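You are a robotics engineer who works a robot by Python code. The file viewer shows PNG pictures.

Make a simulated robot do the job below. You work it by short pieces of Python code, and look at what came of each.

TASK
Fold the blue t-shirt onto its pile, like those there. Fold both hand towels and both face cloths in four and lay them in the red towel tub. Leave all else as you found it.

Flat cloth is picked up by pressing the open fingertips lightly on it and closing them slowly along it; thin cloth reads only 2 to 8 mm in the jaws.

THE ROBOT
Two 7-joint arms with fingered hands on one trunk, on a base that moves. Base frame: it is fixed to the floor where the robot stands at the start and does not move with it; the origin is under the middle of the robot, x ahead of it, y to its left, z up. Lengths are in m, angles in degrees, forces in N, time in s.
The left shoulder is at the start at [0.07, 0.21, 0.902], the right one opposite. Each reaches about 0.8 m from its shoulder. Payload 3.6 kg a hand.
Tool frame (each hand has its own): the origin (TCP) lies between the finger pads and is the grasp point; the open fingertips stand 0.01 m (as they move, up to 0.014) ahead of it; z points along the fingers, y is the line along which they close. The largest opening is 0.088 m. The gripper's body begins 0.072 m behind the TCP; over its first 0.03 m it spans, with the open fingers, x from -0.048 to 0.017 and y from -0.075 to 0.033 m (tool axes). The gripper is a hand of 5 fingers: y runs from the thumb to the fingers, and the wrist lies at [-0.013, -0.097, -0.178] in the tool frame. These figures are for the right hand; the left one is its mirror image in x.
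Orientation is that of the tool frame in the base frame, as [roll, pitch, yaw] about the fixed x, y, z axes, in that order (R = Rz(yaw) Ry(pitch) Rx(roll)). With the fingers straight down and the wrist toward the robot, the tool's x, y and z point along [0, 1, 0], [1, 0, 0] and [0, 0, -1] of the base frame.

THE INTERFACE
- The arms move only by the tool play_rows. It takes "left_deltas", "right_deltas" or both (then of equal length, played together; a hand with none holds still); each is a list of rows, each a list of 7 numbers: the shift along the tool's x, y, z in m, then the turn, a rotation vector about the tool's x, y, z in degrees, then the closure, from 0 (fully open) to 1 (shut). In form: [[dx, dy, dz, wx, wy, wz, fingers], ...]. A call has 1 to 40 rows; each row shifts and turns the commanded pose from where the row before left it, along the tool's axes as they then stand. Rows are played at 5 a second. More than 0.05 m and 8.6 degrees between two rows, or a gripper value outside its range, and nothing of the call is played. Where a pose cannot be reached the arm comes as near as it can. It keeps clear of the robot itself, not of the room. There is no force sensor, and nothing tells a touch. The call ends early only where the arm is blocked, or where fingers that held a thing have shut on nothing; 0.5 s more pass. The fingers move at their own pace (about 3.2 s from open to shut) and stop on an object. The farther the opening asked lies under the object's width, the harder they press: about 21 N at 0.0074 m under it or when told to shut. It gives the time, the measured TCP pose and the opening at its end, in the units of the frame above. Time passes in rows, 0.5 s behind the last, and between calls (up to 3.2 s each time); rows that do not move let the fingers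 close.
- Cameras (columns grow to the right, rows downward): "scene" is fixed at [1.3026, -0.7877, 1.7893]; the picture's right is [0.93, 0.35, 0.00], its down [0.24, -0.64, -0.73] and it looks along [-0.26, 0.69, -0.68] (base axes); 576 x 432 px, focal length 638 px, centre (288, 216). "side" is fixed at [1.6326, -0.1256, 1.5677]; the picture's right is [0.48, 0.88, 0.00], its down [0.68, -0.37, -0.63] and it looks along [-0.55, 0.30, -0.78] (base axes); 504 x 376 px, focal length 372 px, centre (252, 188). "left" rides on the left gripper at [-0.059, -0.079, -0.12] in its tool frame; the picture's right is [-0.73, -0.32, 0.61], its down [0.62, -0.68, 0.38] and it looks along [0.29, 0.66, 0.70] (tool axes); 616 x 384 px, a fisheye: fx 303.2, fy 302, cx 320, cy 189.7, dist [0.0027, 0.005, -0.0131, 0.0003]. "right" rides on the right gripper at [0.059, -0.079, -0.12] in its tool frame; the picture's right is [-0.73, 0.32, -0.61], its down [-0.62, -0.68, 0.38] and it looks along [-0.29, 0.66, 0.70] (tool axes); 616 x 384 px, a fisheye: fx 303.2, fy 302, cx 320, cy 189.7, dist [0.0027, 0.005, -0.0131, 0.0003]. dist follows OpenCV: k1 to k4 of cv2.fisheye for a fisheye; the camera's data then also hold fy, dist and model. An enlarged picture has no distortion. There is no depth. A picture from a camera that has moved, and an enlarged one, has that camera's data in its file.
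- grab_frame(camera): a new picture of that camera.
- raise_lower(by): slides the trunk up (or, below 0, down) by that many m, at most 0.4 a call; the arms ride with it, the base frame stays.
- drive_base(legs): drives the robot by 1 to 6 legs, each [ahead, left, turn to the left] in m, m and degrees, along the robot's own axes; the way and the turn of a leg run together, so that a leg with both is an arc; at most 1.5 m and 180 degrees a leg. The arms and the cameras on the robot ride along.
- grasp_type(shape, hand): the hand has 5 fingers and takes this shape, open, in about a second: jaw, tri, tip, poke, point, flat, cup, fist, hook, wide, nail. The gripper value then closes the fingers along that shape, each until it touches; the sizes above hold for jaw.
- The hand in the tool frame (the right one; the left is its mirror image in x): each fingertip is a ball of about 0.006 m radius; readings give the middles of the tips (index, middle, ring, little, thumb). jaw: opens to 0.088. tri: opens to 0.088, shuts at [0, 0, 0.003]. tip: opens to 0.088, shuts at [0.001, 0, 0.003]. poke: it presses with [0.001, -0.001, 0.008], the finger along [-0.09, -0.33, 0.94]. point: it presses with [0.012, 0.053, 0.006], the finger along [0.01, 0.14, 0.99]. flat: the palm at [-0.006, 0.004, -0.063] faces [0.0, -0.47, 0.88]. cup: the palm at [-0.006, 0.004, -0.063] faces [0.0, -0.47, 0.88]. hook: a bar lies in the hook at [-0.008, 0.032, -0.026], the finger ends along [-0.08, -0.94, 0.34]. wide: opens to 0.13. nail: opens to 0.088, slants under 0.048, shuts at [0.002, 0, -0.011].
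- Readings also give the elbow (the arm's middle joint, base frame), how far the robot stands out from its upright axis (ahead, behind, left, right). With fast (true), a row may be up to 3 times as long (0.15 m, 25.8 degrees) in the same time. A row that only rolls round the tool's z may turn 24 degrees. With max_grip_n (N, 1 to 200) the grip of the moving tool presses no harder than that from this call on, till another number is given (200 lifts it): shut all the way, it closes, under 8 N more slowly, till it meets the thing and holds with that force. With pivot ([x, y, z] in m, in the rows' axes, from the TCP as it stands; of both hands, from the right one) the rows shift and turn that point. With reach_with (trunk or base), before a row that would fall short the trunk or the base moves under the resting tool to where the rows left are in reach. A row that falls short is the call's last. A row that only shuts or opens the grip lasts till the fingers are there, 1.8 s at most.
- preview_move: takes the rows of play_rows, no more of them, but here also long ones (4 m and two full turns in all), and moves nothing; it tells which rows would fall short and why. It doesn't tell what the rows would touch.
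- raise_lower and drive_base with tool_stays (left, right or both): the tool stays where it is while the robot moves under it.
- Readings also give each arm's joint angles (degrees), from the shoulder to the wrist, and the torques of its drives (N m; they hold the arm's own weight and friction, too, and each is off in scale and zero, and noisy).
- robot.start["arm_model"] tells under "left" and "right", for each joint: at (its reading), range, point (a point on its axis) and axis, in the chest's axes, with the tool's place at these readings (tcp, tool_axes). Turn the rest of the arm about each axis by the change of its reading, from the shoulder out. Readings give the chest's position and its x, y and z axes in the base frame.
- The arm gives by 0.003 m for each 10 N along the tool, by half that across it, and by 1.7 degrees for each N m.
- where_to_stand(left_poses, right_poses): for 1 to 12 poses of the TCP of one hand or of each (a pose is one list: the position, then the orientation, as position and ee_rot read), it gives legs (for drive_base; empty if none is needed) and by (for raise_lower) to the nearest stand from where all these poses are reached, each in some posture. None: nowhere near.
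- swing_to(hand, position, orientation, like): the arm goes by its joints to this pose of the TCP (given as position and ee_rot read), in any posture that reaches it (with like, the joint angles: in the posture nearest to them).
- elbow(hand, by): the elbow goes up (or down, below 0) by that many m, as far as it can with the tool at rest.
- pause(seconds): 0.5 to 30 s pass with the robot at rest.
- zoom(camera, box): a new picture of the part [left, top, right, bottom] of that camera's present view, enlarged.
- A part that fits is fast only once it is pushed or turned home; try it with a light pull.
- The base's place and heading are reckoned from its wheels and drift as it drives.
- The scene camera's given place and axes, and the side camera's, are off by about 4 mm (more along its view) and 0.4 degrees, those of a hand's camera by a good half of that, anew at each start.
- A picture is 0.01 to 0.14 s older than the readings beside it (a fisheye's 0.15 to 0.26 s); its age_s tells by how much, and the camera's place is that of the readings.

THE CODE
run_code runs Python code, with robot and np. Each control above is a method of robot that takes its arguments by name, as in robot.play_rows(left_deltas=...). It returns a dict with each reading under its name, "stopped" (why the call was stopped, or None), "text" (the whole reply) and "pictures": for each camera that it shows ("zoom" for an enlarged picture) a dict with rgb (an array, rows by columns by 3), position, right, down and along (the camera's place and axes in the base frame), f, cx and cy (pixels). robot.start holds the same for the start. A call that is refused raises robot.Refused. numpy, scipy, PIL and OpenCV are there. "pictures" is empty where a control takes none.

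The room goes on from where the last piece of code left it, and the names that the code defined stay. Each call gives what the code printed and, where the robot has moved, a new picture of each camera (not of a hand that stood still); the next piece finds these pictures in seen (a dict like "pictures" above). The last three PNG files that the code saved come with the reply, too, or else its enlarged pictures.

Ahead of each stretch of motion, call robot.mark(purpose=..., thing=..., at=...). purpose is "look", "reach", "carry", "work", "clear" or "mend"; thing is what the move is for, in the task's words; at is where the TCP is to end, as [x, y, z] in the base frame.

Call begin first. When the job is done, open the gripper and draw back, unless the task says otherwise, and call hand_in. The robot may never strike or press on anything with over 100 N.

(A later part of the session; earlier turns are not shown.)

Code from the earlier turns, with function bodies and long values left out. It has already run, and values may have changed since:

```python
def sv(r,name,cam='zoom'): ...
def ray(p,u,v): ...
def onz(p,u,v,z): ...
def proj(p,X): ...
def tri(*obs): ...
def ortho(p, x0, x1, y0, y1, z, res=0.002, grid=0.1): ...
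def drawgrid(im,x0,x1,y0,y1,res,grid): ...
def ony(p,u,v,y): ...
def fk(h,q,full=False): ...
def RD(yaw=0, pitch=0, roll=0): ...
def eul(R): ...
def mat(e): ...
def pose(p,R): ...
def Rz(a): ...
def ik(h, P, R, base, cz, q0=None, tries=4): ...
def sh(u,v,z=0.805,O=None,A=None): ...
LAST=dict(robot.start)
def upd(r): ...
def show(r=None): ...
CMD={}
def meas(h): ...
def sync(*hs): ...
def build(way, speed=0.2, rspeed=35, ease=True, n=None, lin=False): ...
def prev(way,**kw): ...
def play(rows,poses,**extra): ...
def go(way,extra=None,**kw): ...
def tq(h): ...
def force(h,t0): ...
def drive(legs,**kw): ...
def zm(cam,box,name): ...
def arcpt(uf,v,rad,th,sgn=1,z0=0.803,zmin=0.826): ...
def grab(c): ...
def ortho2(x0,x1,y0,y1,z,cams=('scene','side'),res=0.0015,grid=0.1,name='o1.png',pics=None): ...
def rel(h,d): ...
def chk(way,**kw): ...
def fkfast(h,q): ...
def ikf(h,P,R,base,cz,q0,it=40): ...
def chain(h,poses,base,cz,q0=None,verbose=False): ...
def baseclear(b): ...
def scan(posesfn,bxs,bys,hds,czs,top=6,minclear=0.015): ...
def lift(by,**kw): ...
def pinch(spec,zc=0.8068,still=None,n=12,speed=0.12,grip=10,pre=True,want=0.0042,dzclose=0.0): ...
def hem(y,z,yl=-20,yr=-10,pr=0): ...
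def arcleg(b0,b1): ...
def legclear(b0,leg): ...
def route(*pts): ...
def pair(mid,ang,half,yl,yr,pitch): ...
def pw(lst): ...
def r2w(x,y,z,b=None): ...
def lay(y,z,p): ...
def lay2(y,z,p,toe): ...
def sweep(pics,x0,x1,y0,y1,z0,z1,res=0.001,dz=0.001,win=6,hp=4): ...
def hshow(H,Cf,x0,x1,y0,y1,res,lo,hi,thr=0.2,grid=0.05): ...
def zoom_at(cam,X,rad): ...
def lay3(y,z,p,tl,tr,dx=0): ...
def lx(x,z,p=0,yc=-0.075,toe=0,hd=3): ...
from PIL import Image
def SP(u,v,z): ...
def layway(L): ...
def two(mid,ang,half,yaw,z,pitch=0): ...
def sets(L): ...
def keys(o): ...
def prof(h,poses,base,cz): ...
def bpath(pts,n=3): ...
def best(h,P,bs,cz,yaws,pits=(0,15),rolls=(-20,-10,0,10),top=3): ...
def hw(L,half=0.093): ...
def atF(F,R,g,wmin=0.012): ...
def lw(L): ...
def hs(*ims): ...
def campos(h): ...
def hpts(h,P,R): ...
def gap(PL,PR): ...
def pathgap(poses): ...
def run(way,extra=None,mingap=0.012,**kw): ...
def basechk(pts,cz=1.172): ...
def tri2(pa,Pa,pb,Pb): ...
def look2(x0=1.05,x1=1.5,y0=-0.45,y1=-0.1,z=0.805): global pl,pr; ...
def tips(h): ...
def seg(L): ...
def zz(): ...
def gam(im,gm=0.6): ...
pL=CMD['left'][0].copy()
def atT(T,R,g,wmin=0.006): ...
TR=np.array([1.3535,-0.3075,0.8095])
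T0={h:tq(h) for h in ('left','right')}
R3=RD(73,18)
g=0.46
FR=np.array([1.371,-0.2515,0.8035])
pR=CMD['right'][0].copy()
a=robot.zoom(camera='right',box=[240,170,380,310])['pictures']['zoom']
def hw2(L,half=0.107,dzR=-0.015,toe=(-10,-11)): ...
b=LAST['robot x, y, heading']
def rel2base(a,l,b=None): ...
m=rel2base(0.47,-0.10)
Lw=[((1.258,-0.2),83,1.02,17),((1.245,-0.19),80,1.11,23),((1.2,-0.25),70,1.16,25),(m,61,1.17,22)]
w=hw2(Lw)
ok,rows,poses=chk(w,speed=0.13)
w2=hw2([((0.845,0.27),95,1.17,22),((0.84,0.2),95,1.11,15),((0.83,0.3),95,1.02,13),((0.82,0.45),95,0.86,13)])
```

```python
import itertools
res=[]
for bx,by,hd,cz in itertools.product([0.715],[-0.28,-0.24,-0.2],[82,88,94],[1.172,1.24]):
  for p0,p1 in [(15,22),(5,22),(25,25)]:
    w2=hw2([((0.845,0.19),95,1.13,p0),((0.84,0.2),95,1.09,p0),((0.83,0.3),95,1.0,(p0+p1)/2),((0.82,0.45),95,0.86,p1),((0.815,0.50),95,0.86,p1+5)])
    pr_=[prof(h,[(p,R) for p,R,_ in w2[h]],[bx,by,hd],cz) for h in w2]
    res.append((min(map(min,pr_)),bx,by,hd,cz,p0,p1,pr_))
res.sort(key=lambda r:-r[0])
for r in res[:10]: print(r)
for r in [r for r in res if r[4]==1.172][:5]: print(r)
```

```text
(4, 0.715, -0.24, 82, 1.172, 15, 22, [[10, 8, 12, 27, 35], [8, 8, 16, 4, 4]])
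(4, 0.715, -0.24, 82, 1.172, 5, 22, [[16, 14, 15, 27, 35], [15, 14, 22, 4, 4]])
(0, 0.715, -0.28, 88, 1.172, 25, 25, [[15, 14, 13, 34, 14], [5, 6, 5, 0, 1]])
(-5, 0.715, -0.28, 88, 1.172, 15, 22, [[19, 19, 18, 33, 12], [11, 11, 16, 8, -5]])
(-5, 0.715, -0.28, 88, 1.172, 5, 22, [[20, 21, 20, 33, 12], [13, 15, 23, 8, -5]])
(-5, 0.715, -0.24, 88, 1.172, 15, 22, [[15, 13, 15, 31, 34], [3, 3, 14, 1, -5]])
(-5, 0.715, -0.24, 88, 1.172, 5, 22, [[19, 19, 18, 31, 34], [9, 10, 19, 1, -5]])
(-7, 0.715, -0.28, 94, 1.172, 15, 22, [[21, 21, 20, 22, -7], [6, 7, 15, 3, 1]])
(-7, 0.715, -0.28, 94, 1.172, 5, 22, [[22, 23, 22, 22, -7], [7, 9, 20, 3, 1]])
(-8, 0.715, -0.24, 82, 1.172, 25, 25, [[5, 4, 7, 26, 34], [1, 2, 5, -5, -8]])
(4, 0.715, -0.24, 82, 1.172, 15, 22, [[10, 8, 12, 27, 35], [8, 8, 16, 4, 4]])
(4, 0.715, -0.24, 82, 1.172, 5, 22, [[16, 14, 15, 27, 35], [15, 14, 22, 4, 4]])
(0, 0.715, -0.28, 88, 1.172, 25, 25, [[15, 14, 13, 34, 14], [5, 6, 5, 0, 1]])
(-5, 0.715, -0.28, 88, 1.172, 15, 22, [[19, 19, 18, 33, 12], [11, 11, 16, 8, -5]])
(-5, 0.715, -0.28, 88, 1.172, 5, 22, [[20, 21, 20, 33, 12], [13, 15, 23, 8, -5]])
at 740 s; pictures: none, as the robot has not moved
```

```python
res=[]
for bx,by,hd,cz in itertools.product([0.715],[-0.25,-0.22],[80,84,88],[1.172]):
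  for p0,p1 in [(5,13),(0,8)]:
    w2=hw2([((0.845,0.2),95,1.16,p0+3),((0.84,0.19),95,1.09,p0),((0.83,0.3),95,1.0,(p0+p1)/2),((0.82,0.45),95,0.86,p1),((0.815,0.50),95,0.86,p1+5)])
    pr_=[prof(h,[(p,R) for p,R,_ in w2[h]],[bx,by,hd],cz) for h in w2]
    res.append((min(map(min,pr_)),bx,by,hd,cz,p0,p1,pr_))
res.sort(key=lambda r:-r[0])
for r in res[:8]: print(r)
```

```text
(11, 0.715, -0.22, 80, 1.172, 0, 8, [[14, 11, 17, 29, 34], [15, 13, 24, 34, 12]])
(10, 0.715, -0.25, 88, 1.172, 5, 13, [[19, 19, 20, 35, 25], [10, 10, 21, 23, 19]])
(10, 0.715, -0.25, 88, 1.172, 0, 8, [[19, 21, 22, 33, 19], [10, 12, 22, 35, 12]])
(10, 0.715, -0.22, 84, 1.172, 0, 8, [[16, 14, 19, 30, 35], [12, 10, 22, 31, 24]])
(8, 0.715, -0.22, 80, 1.172, 5, 13, [[14, 8, 15, 27, 32], [15, 10, 23, 23, 19]])
(7, 0.715, -0.22, 88, 1.172, 0, 8, [[18, 17, 21, 31, 33], [8, 7, 19, 28, 28]])
(6, 0.715, -0.22, 84, 1.172, 5, 13, [[16, 11, 17, 29, 35], [12, 6, 21, 20, 19]])
(4, 0.715, -0.25, 84, 1.172, 5, 13, [[17, 16, 19, 33, 34], [14, 13, 23, 27, 4]])
at 740 s; pictures: none, as the robot has not moved
```

```python
robot.mark(purpose='carry',thing='blue t-shirt',at=[1.125,-0.355,1.15])
m=rel2base(0.45,-0.099)
Lw=[((1.258,-0.195),83,1.02,16),((1.243,-0.185),80,1.11,20),((1.195,-0.25),72,1.15,16),(m,63.1,1.155,8)]
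w=hw2(Lw)
for h in w: print(h,prof(h,[(p,R) for p,R,_ in w[h]],b,1.172))
run(w,speed=0.11)
zz()
for h in ('left','right'): print(LAST[h+'_width'],LAST[h+'_fingertips'])
```

```text
left [12, 14, 17, 18]
right [23, 32, 27, 11]
t 744.7 err mm {'left': [0.3, -1.5, -0.1], 'right': [-0.3, -1.7, -0.3]} w 0.0094 0.0031
0.0094 [[-0.0043, 0.0132, 0.0032], [0.0094, 0.0125, 0.0012], [0.0224, 0.0077, 0.0008], [0.0361, 0.0096, -0.0101], [-0.0011, -0.0013, 0.0001]]
0.0031 [[0.007, 0.0092, 0.0041], [-0.009, 0.0082, 0.0033], [-0.0243, 0.0046, 0.0022], [-0.0362, 0.0034, -0.01], [0.0008, -0.0075, 0.0023]]
at 745 s; pictures: scene, right, left, side, z2.png
```

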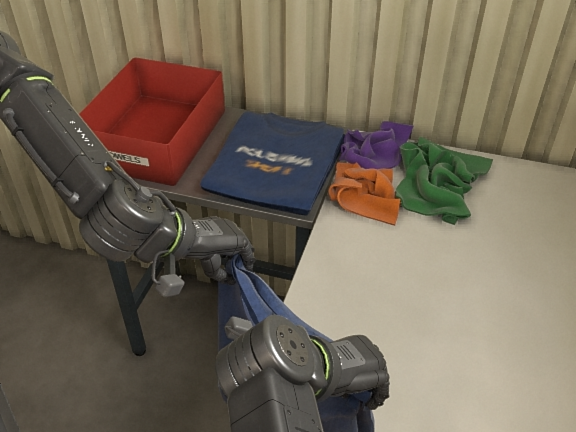

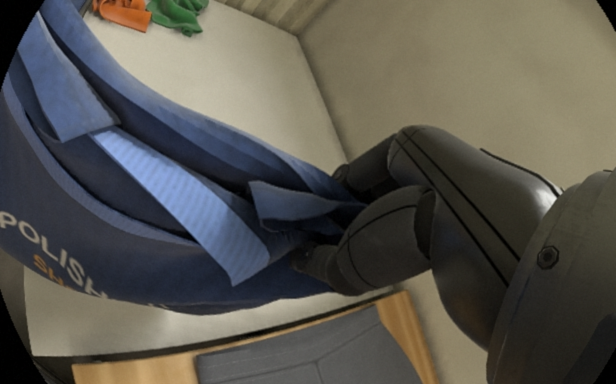

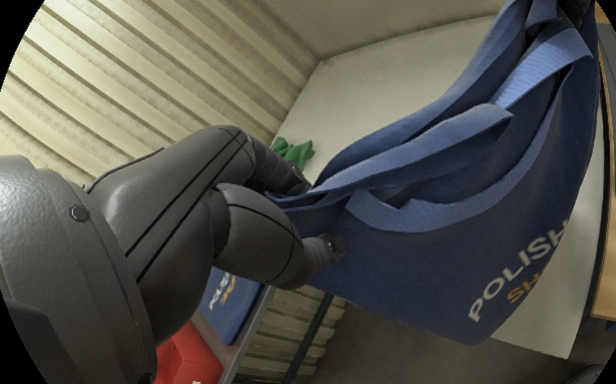

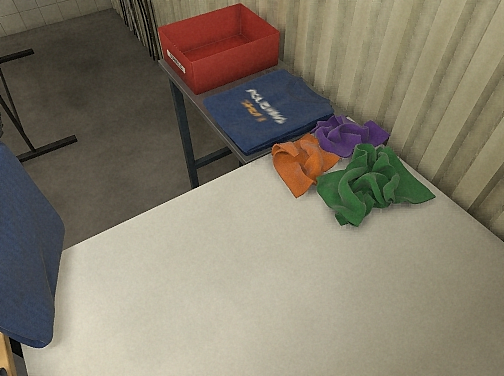

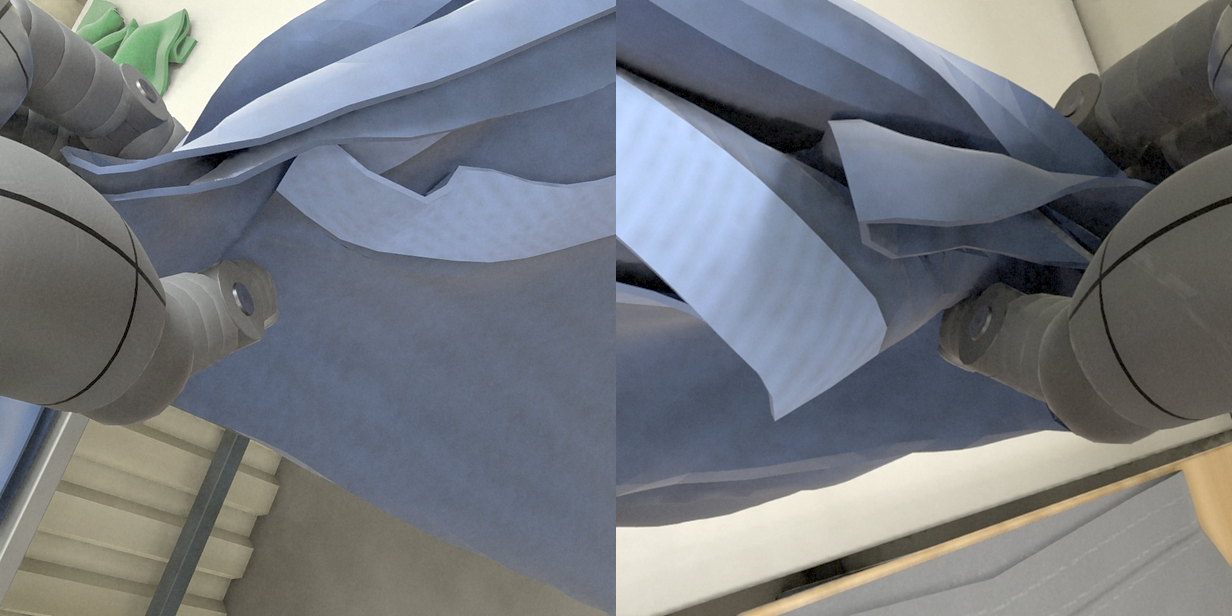

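```python
a=robot.zoom(camera='right',box=[240,170,380,310])['pictures']['zoom']; b_=robot.zoom(camera='left',box=[490,0,616,126])['pictures']['zoom']
Image.fromarray(np.hstack([gam(a['rgb'],0.5),gam(b_['rgb'],0.5)])).save('z3.png')
zm('side',[0,130,150,376],'z4.png');
```

```text
at 745 s; pictures: z3.png, z4.png
```

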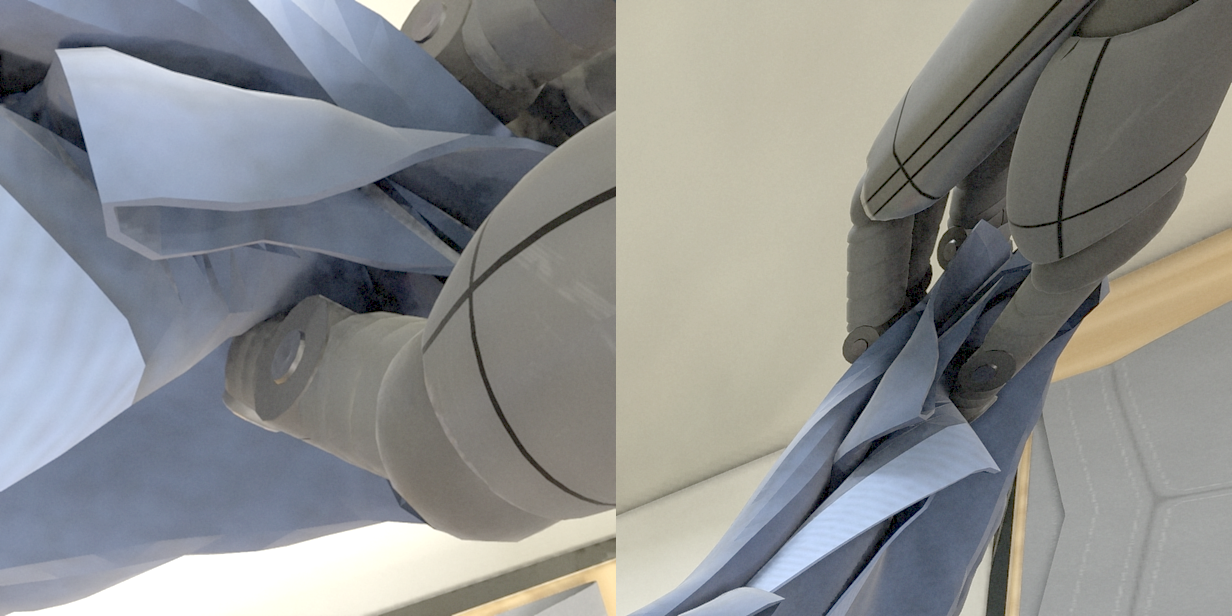

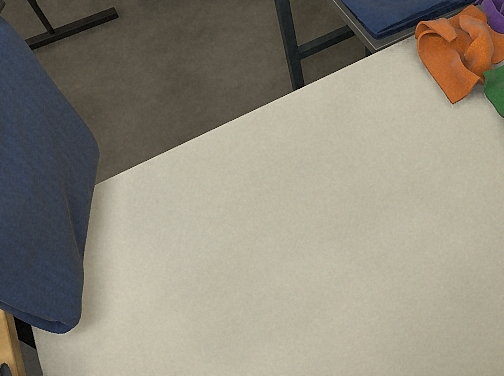

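```python
robot.mark(purpose='carry',thing='blue t-shirt',at=[0.845,0.2,1.155])
legs=route([0.70,-0.58,75],[0.715,-0.24,86])
drive(legs)
show()
zz()
pl=grab('left'); pr=grab('right')
a=ortho(pl,0.55,1.1,0.1,0.65,0.834,res=0.001,grid=0.05); b_=ortho(pr,0.55,1.1,0.1,0.65,0.834,res=0.001,grid=0.05)
Image.fromarray(np.hstack([a,b_])).save('o2.png')
ortho2(0.55,1.1,0.1,0.65,0.834,res=0.001,grid=0.05)
```

```text
leg [ 0.037  0.109 20.9  ] clear 0.035
leg [ 0.338  0.041 11.   ] clear 0.038
drive -> [0.7184, -0.2471, 85.6] t 749.1 stopped None w 0.009 0.0031
left [0.7403, 0.1895, 1.154] [172.0, -0.2, 175.0] w 0.009 q [145.0, 20.8, -112.8, 122.3, 87.4, -68.4, 99.6] elb [0.441, 0.024, 1.406]
right [0.9535, 0.2076, 1.1395] [172.1, 0.0, 174.0] w 0.0031 q [133.0, 61.3, -109.4, 130.1, -105.2, 75.8, -107.7] elb [1.195, -0.079, 1.28]
base [0.7184, -0.2471, 85.6] chest [0.7169, -0.2423, 1.1699] t 749.1 stopped None
at 751 s; pictures: scene, right, left, side, z2.png, o2.png, o1.png
```

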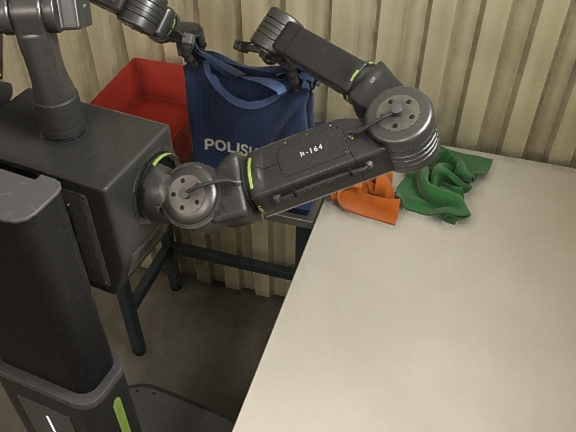

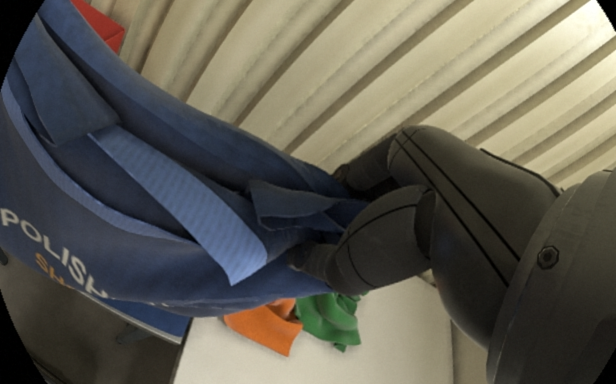

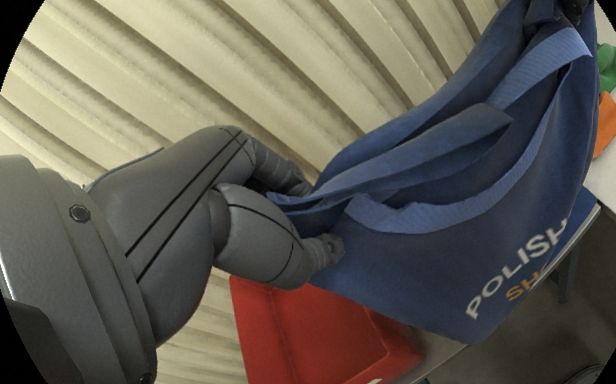

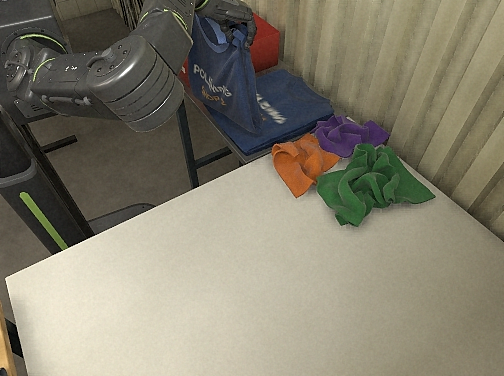

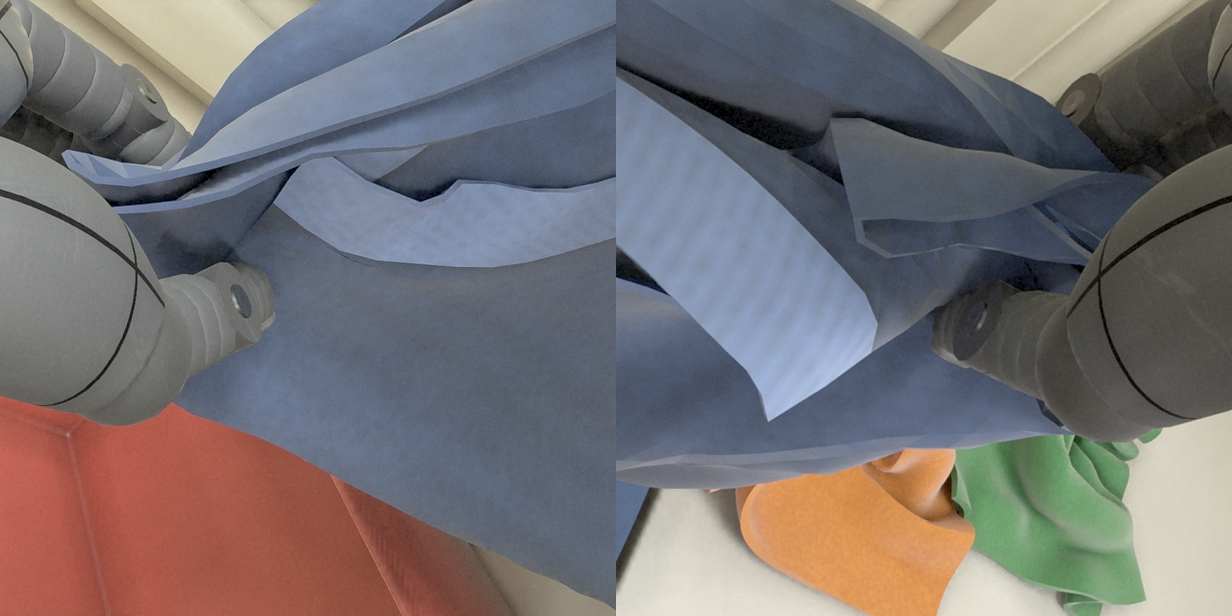

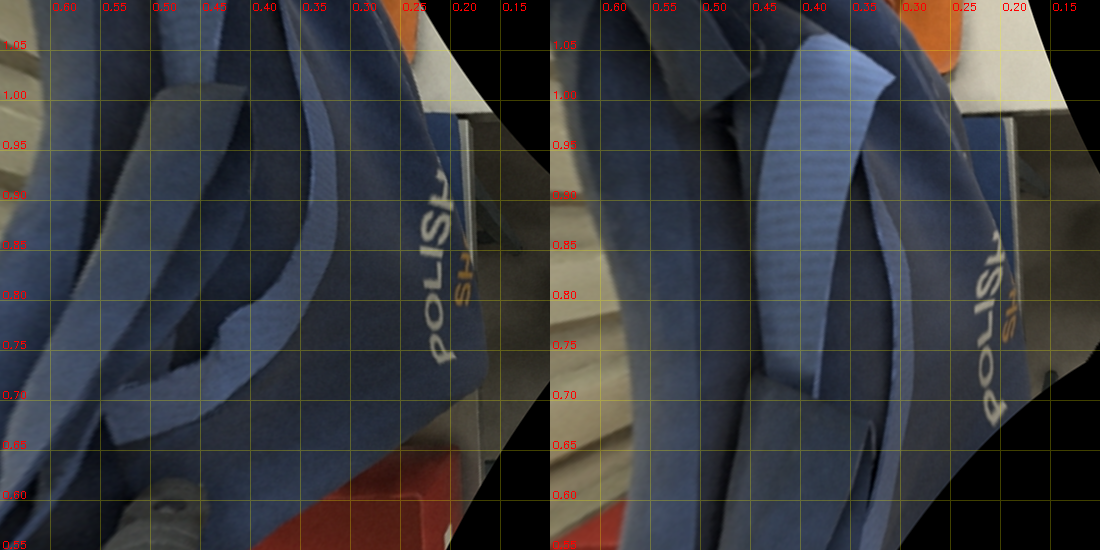

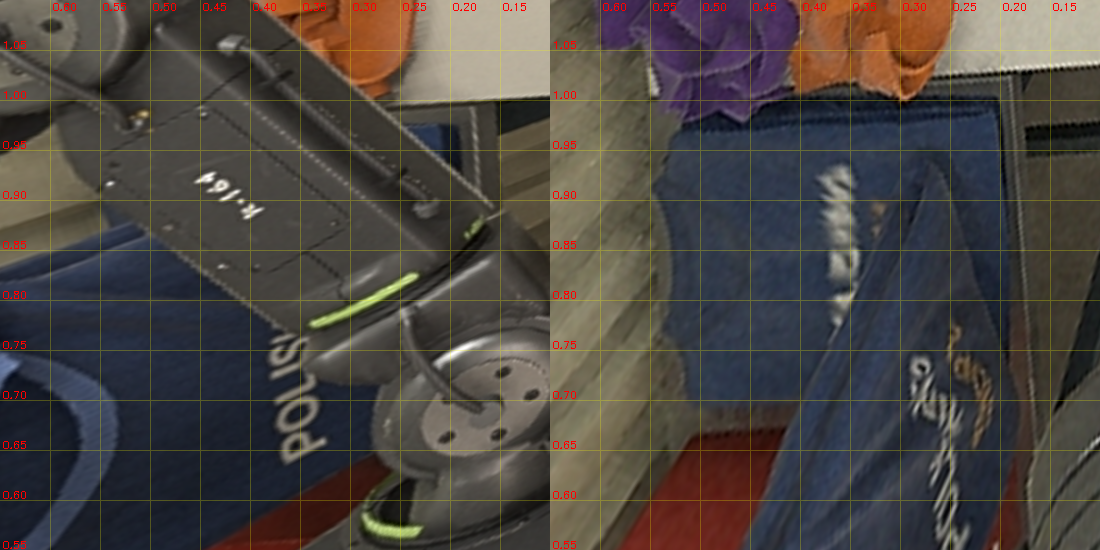

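```python
zs=zm('side',[160,0,340,170],'z4.png'); zc=zm('scene',[160,20,360,240],'z5.png')
pl=grab('left'); ps=grab('side')
print(tri((pl,470,343),(ps,190,97)))
for z in (0.85,0.87,0.89): print(z,onz(ps,258,136,z),onz(pl,470,343,z))
```

```text
(array([0.722 , 0.1626, 0.8612]), [0.0048, 0.0048])
0.85 [0.9632 0.2609 0.85  ] [0.7208 0.1696 0.85  ]
0.87 [0.9818 0.2501 0.87  ] [0.7242 0.1657 0.87  ]
0.89 [1.0005 0.2393 0.89  ] [0.7277 0.1618 0.89  ]
at 752 s; pictures: z4.png, z5.png
```

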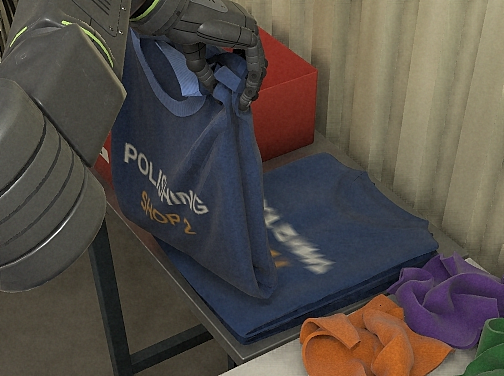

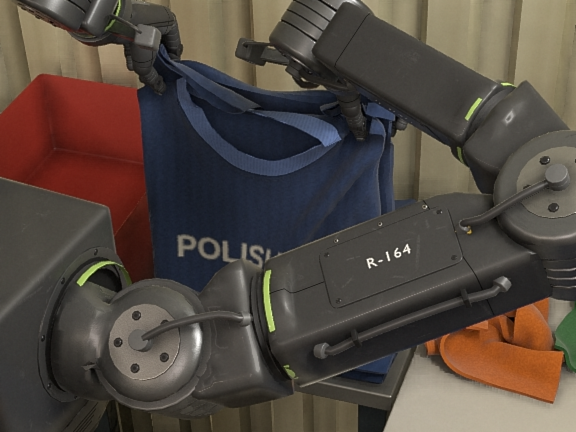

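```python
b=LAST['robot x, y, heading']
for p0 in (-12,-6,0):
    w2=hw2([((0.853,0.145),95,1.13,p0),((0.853,0.14),95,1.108,p0),((0.847,0.21),95,1.085,p0+4),((0.838,0.31),95,0.995,p0+8),((0.828,0.42),95,0.89,6)],dzR=-0.012)
    print(p0,[prof(h,[(p,R) for p,R,_ in w2[h]],b,1.172) for h in w2], chk(w2,speed=0.12)[0])
```

```text
-12 [[17, 19, 21, 23, 29], [8, 9, 15, 24, 36]] True
-6 [[18, 19, 21, 22, 29], [8, 9, 15, 24, 36]] True
0 [[17, 15, 20, 20, 29], [8, 6, 15, 23, 36]] True
at 752 s; pictures: scene, side
```

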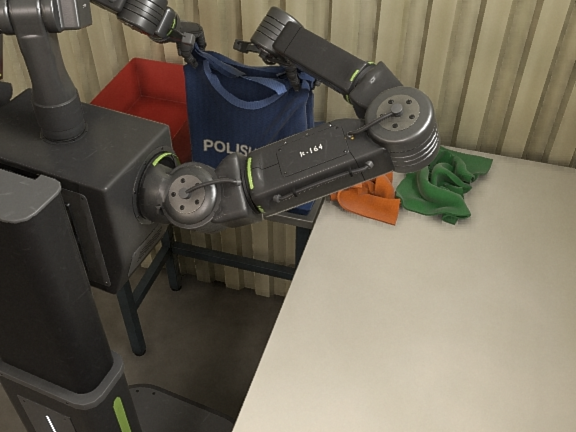

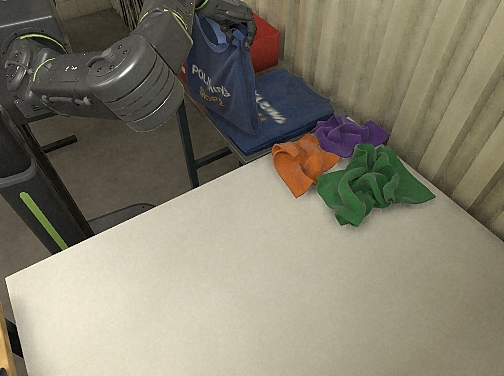

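```python
robot.mark(purpose='carry',thing='blue t-shirt',at=[0.829,0.41,0.90])
w2=hw2([((0.853,0.142),95,1.135,0),((0.853,0.14),95,1.107,-6),((0.847,0.215),95,1.09,-4),((0.838,0.315),95,1.0,0),((0.829,0.41),95,0.90,4)],dzR=-0.012)
run(w2,speed=0.1)
def look3(x0=0.6,x1=1.08,y0=0.1,y1=0.62,z=0.845,res=0.001):
    global pl,pr
    pl=grab('left'); pr=grab('right')
    a=ortho(pl,x0,x1,y0,y1,z,res=res,grid=0.05); b_=ortho(pr,x0,x1,y0,y1,z,res=res,grid=0.05)
    Image.fromarray(np.hstack([a,b_])).save('o2.png')
    ortho2(x0,x1,y0,y1,z,res=res,grid=0.05)
look3()
zs=zm('side',[160,20,350,180],'z4.png')
```

```text
t 756.8 err mm {'left': [-0.2, 0.0, 1.0], 'right': [-0.8, -0.4, 0.7]} w 0.0078 0.0027
at 757 s; pictures: scene, right, left, side, o2.png, o1.png, z4.png
```

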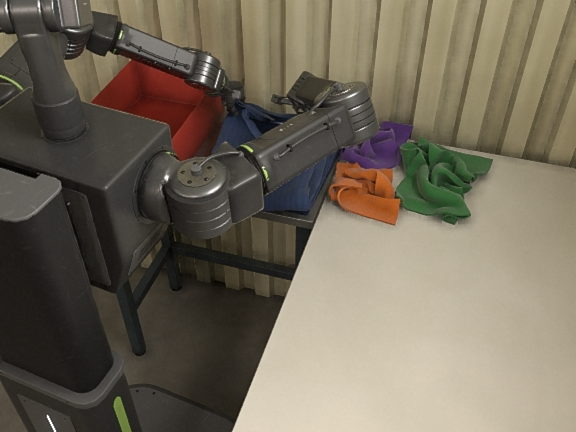

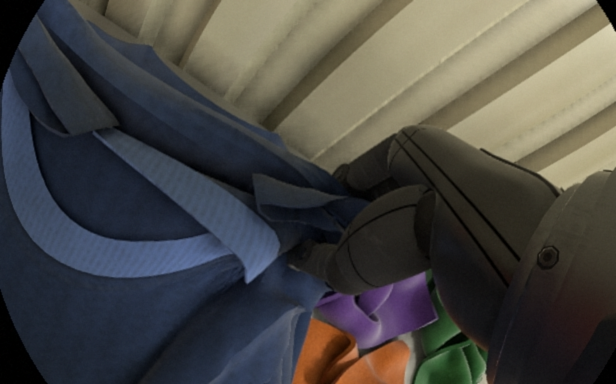

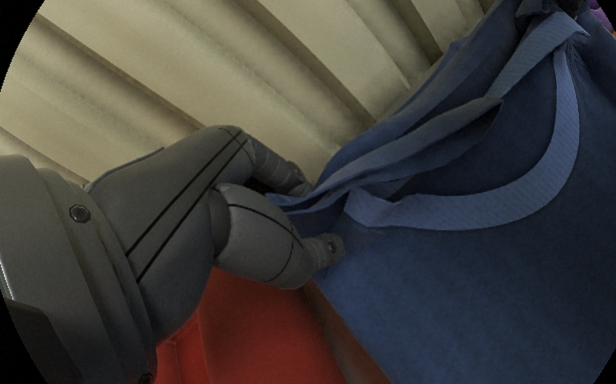

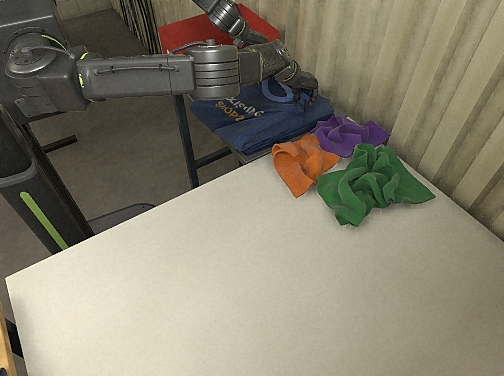

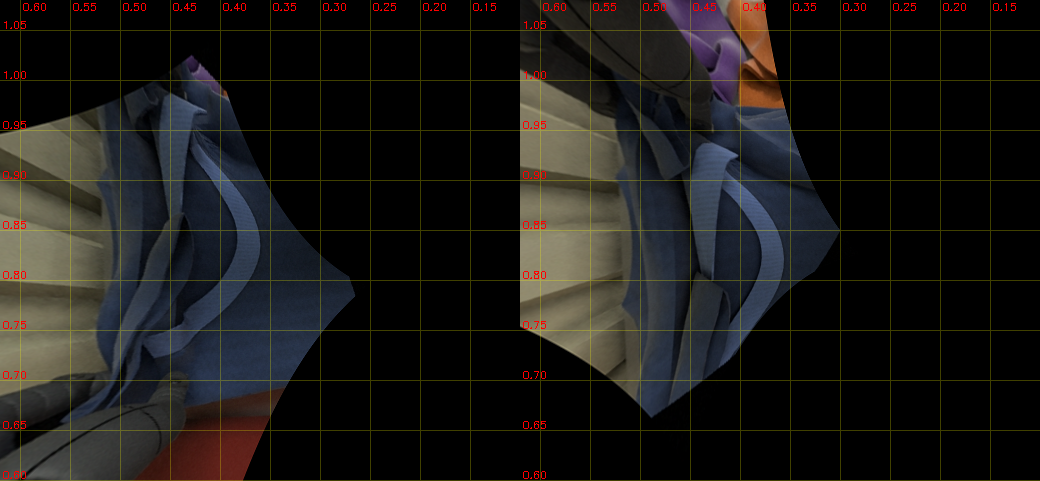

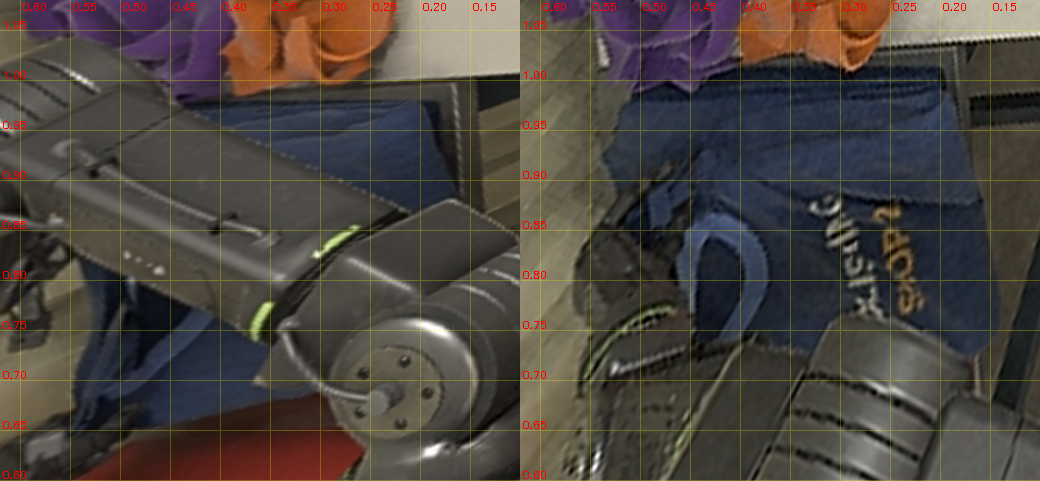

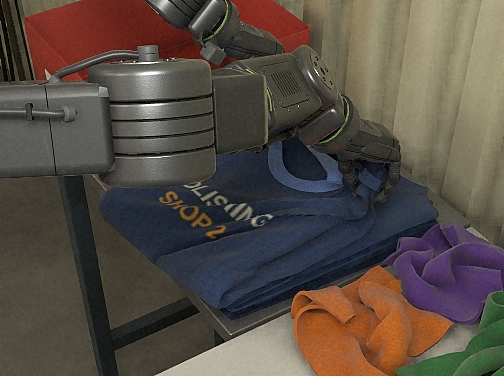

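```python
robot.mark(purpose='carry',thing='blue t-shirt',at=[0.826,0.462,0.864])
w={'left':[((0.717,0.44,0.885),RD(85,4),None),((0.714,0.462,0.866),RD(85,4),None)],
   'right':[((0.936,0.447,0.878),RD(84,4),None),((0.936,0.464,0.864),RD(84,4),None)]}
print([prof(h,[(p,R) for p,R,_ in w[h]],b,1.172) for h in w])
run(w,speed=0.06)
look3()
zs=zm('side',[160,20,350,180],'z4.png')
```

```text
[[31, 32], [39, 30]]
t 759.3 err mm {'left': [0.3, 0.0, 0.9], 'right': [-0.7, 0.0, 1.9]} w 0.0074 0.0016
at 759 s; pictures: scene, right, left, side, o2.png, o1.png, z4.png
```

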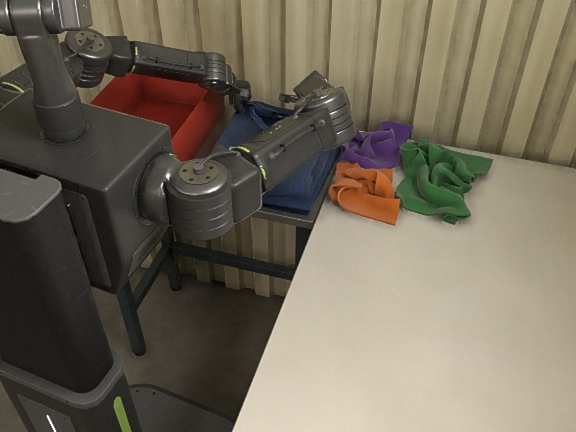

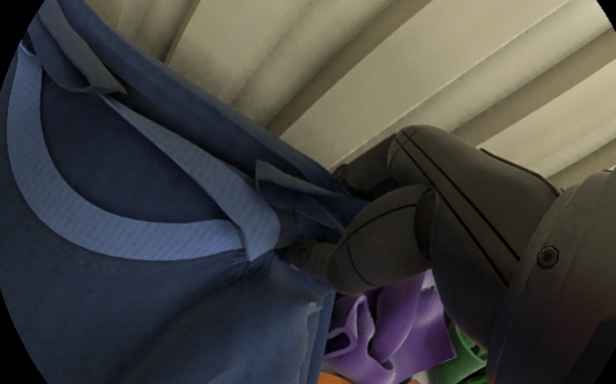

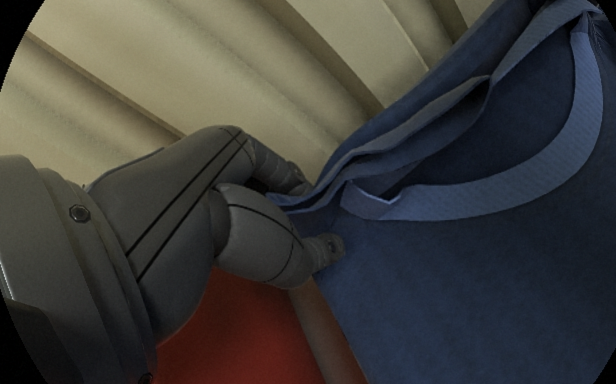

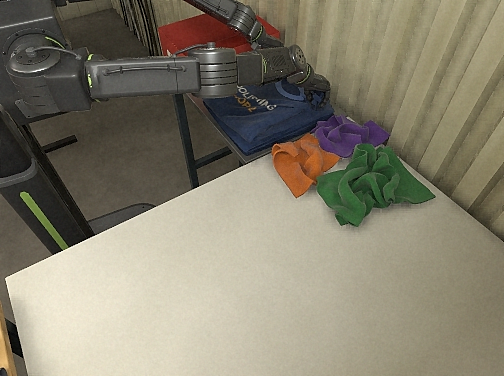

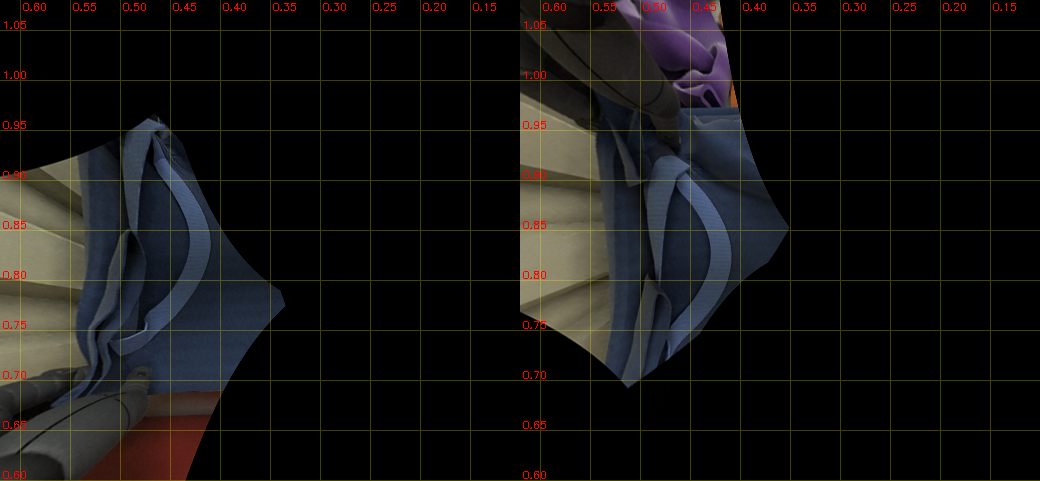

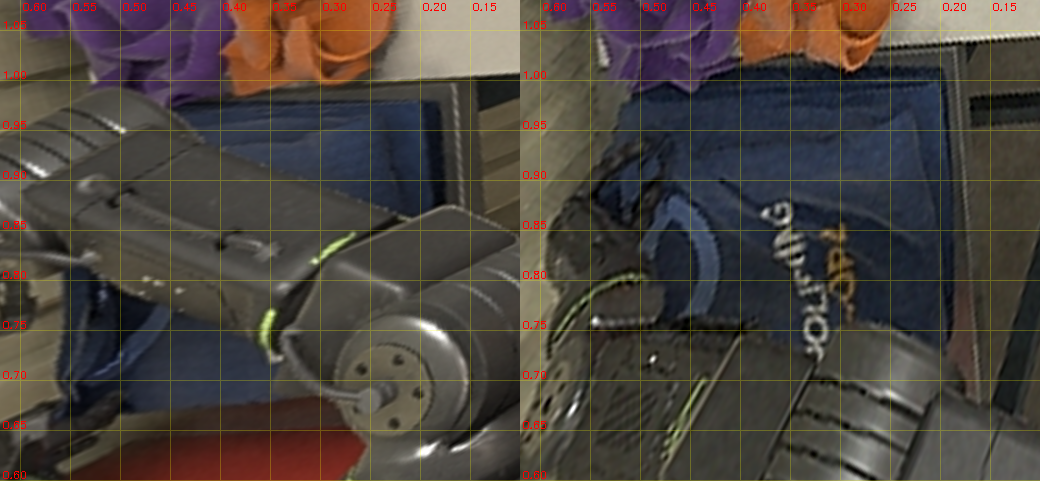

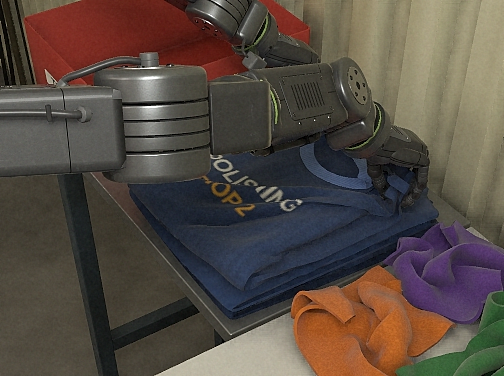

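```python
robot.mark(purpose='clear',thing='blue t-shirt',at=[0.827,0.48,0.87])
TL=np.array([0.7135,0.457,0.860]); TR=np.array([0.935,0.458,0.860])
g=0.6
w={'left':[(atT(TL,RD(85,15),g),RD(85,15),g)],'right':[(atT(TR,RD(84,14),g),RD(84,14),g)]}
print(w['left'][0][0],[prof(h,[(p,R) for p,R,_ in w[h]],b,1.172) for h in w])
run(w,n=7)
look3()
zs=zm('side',[230,50,350,150],'z4.png')
```

```text
[0.7154 0.4789 0.869 ] [[36], [29]]
t 761.3 err mm {'left': [0.7, 0.6, 0.5], 'right': [-0.6, 0.3, 0.9]} w 0.0339 0.0343
at 762 s; pictures: scene, right, left, side, o2.png, o1.png, z4.png
```

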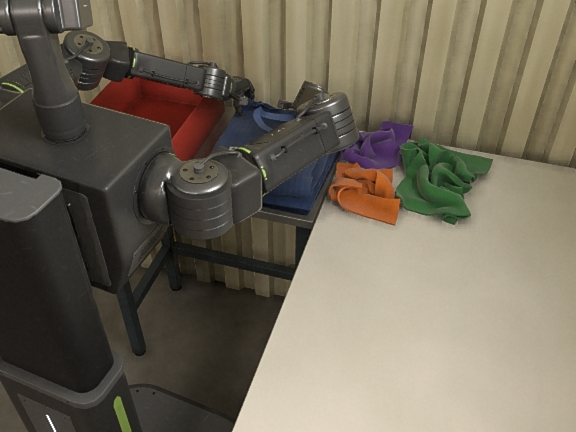

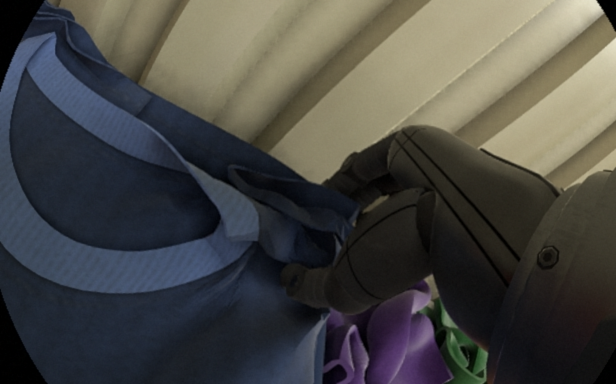

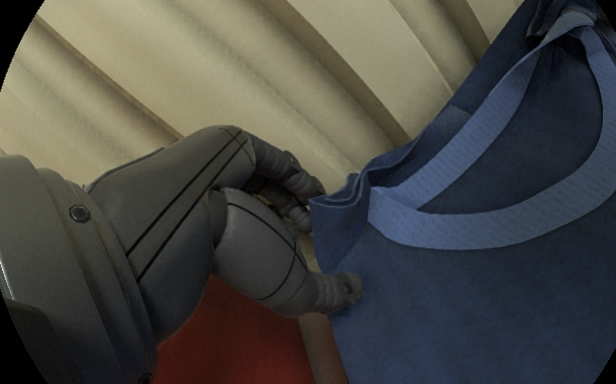

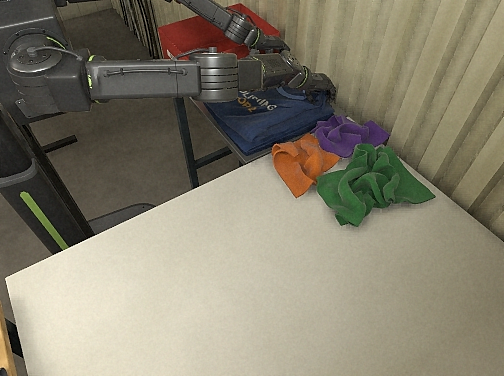

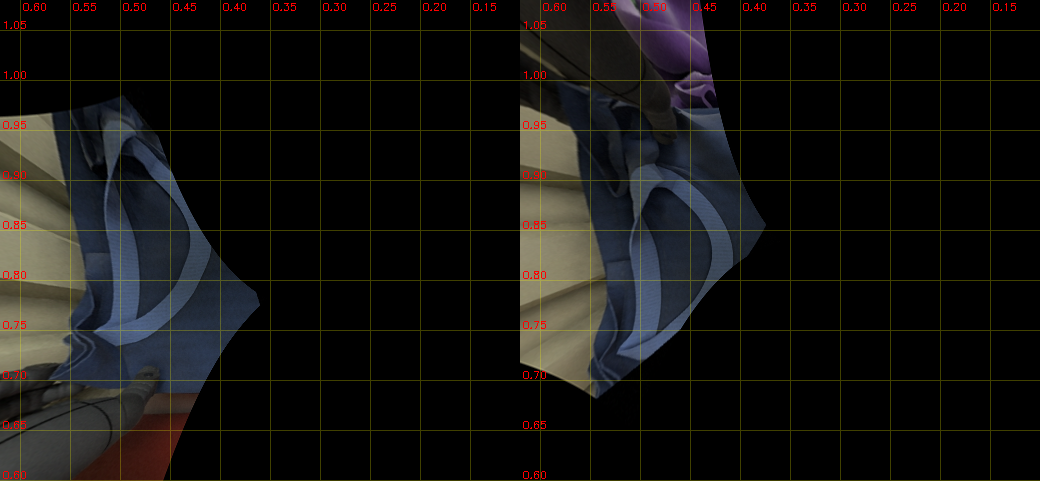

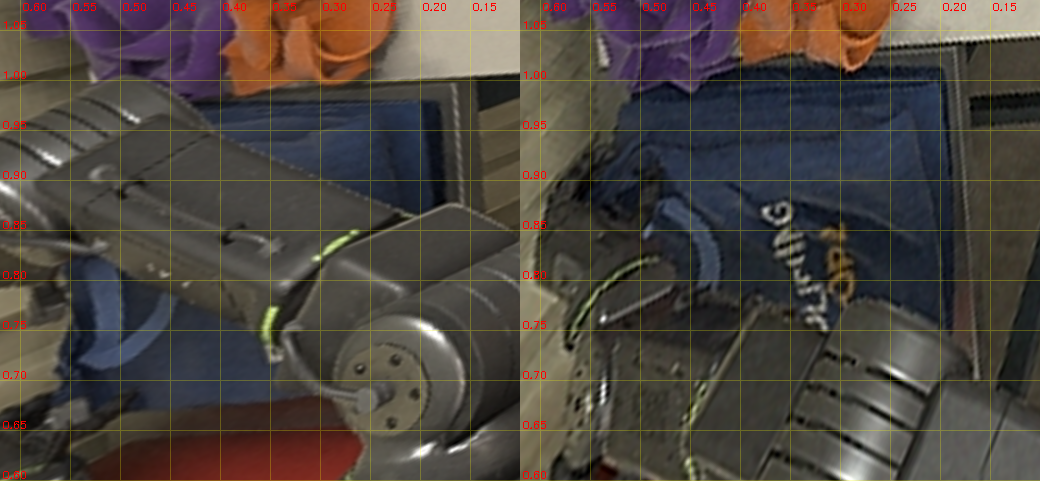

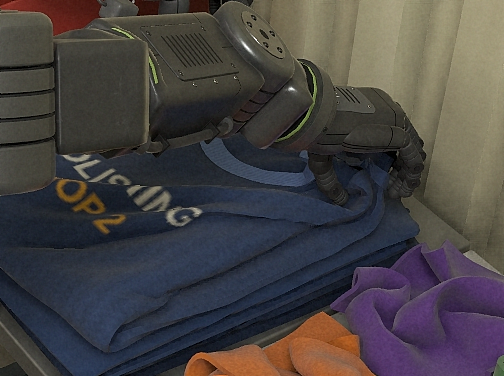

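```python
pL=CMD['left'][0].copy(); pR=CMD['right'][0].copy()
w={'left':[(pL+[0,0.014,0.008],RD(85,20),0.62),(pL+[0,0.016,0.05],RD(85,20),None),(pL+[0.0,-0.07,0.16],RD(85,12),None)],
   'right':[(pR+[0,0.016,0.008],RD(84,17),0.62),(pR+[0,0.018,0.05],RD(84,17),None),(pR+[0.02,-0.07,0.16],RD(82,10),None)]}
print([prof(h,[(p,R) for p,R,_ in w[h]],b,1.172) for h in w])
run(w,speed=0.1)
look3()
zs=zm('side',[190,40,350,160],'z4.png')
```

```text
[[34, 36, 24], [27, 31, 28]]
t 764.7 err mm {'left': [0.5, -0.3, 0.8], 'right': [-0.5, -0.4, 1.2]} w 0.0335 0.0331
at 765 s; pictures: scene, right, left, side, o2.png, o1.png, z4.png
```

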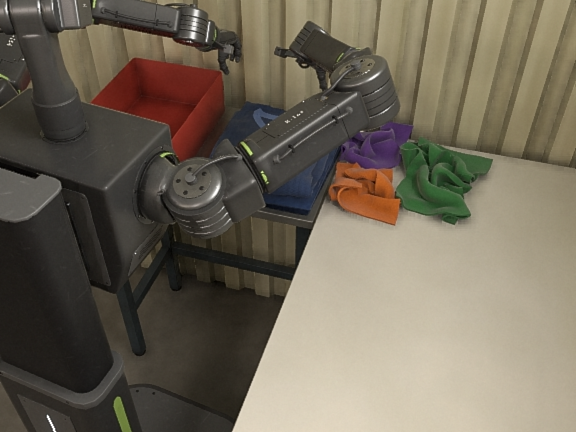

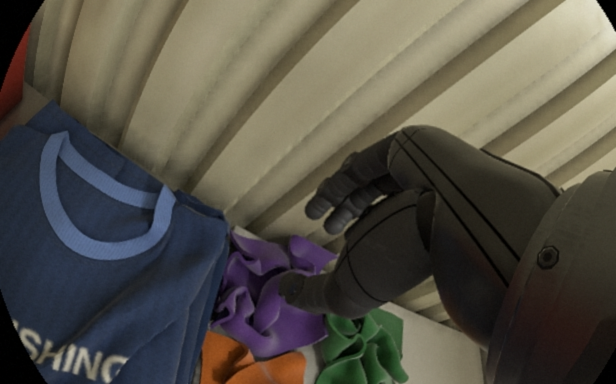

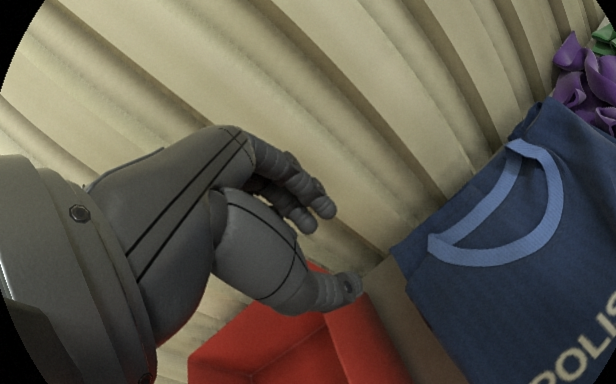

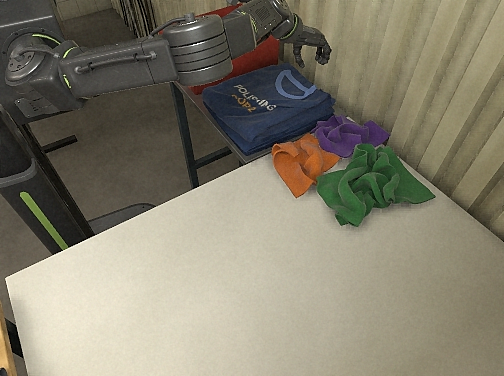

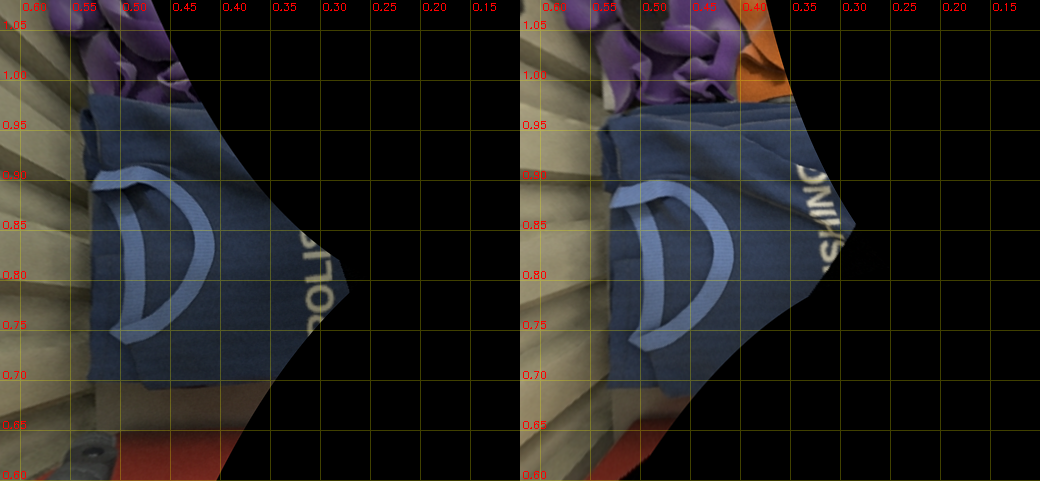

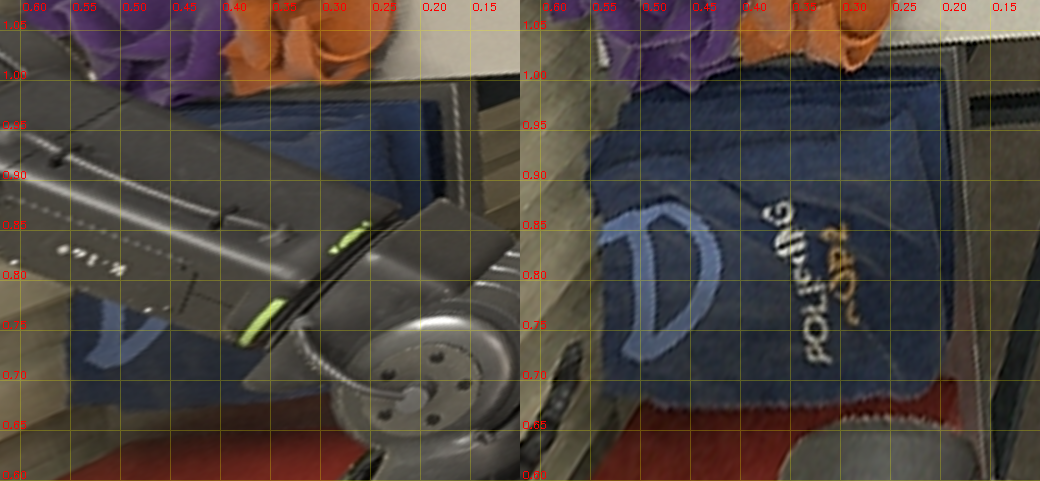

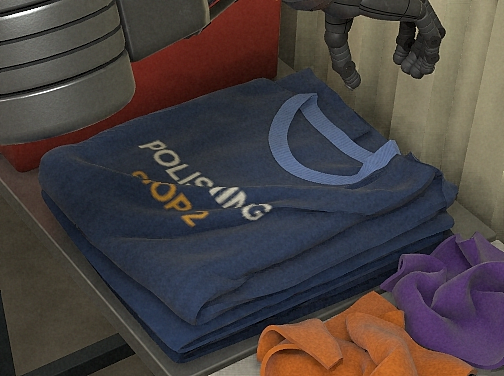

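```python
zs=zm('side',[200,85,300,160],'z4.png'); Image.fromarray(gam(zs['rgb'],0.7)).save('z4.png')
zc=zm('scene',[250,130,350,225],'z5.png'); Image.fromarray(gam(zc['rgb'],0.7)).save('z5.png')
zr=zm('right',[0,120,260,384],'z6.png'); Image.fromarray(gam(zr['rgb'],0.7)).save('z6.png')
```

```text
at 765 s; pictures: z4.png, z5.png, z6.png
```

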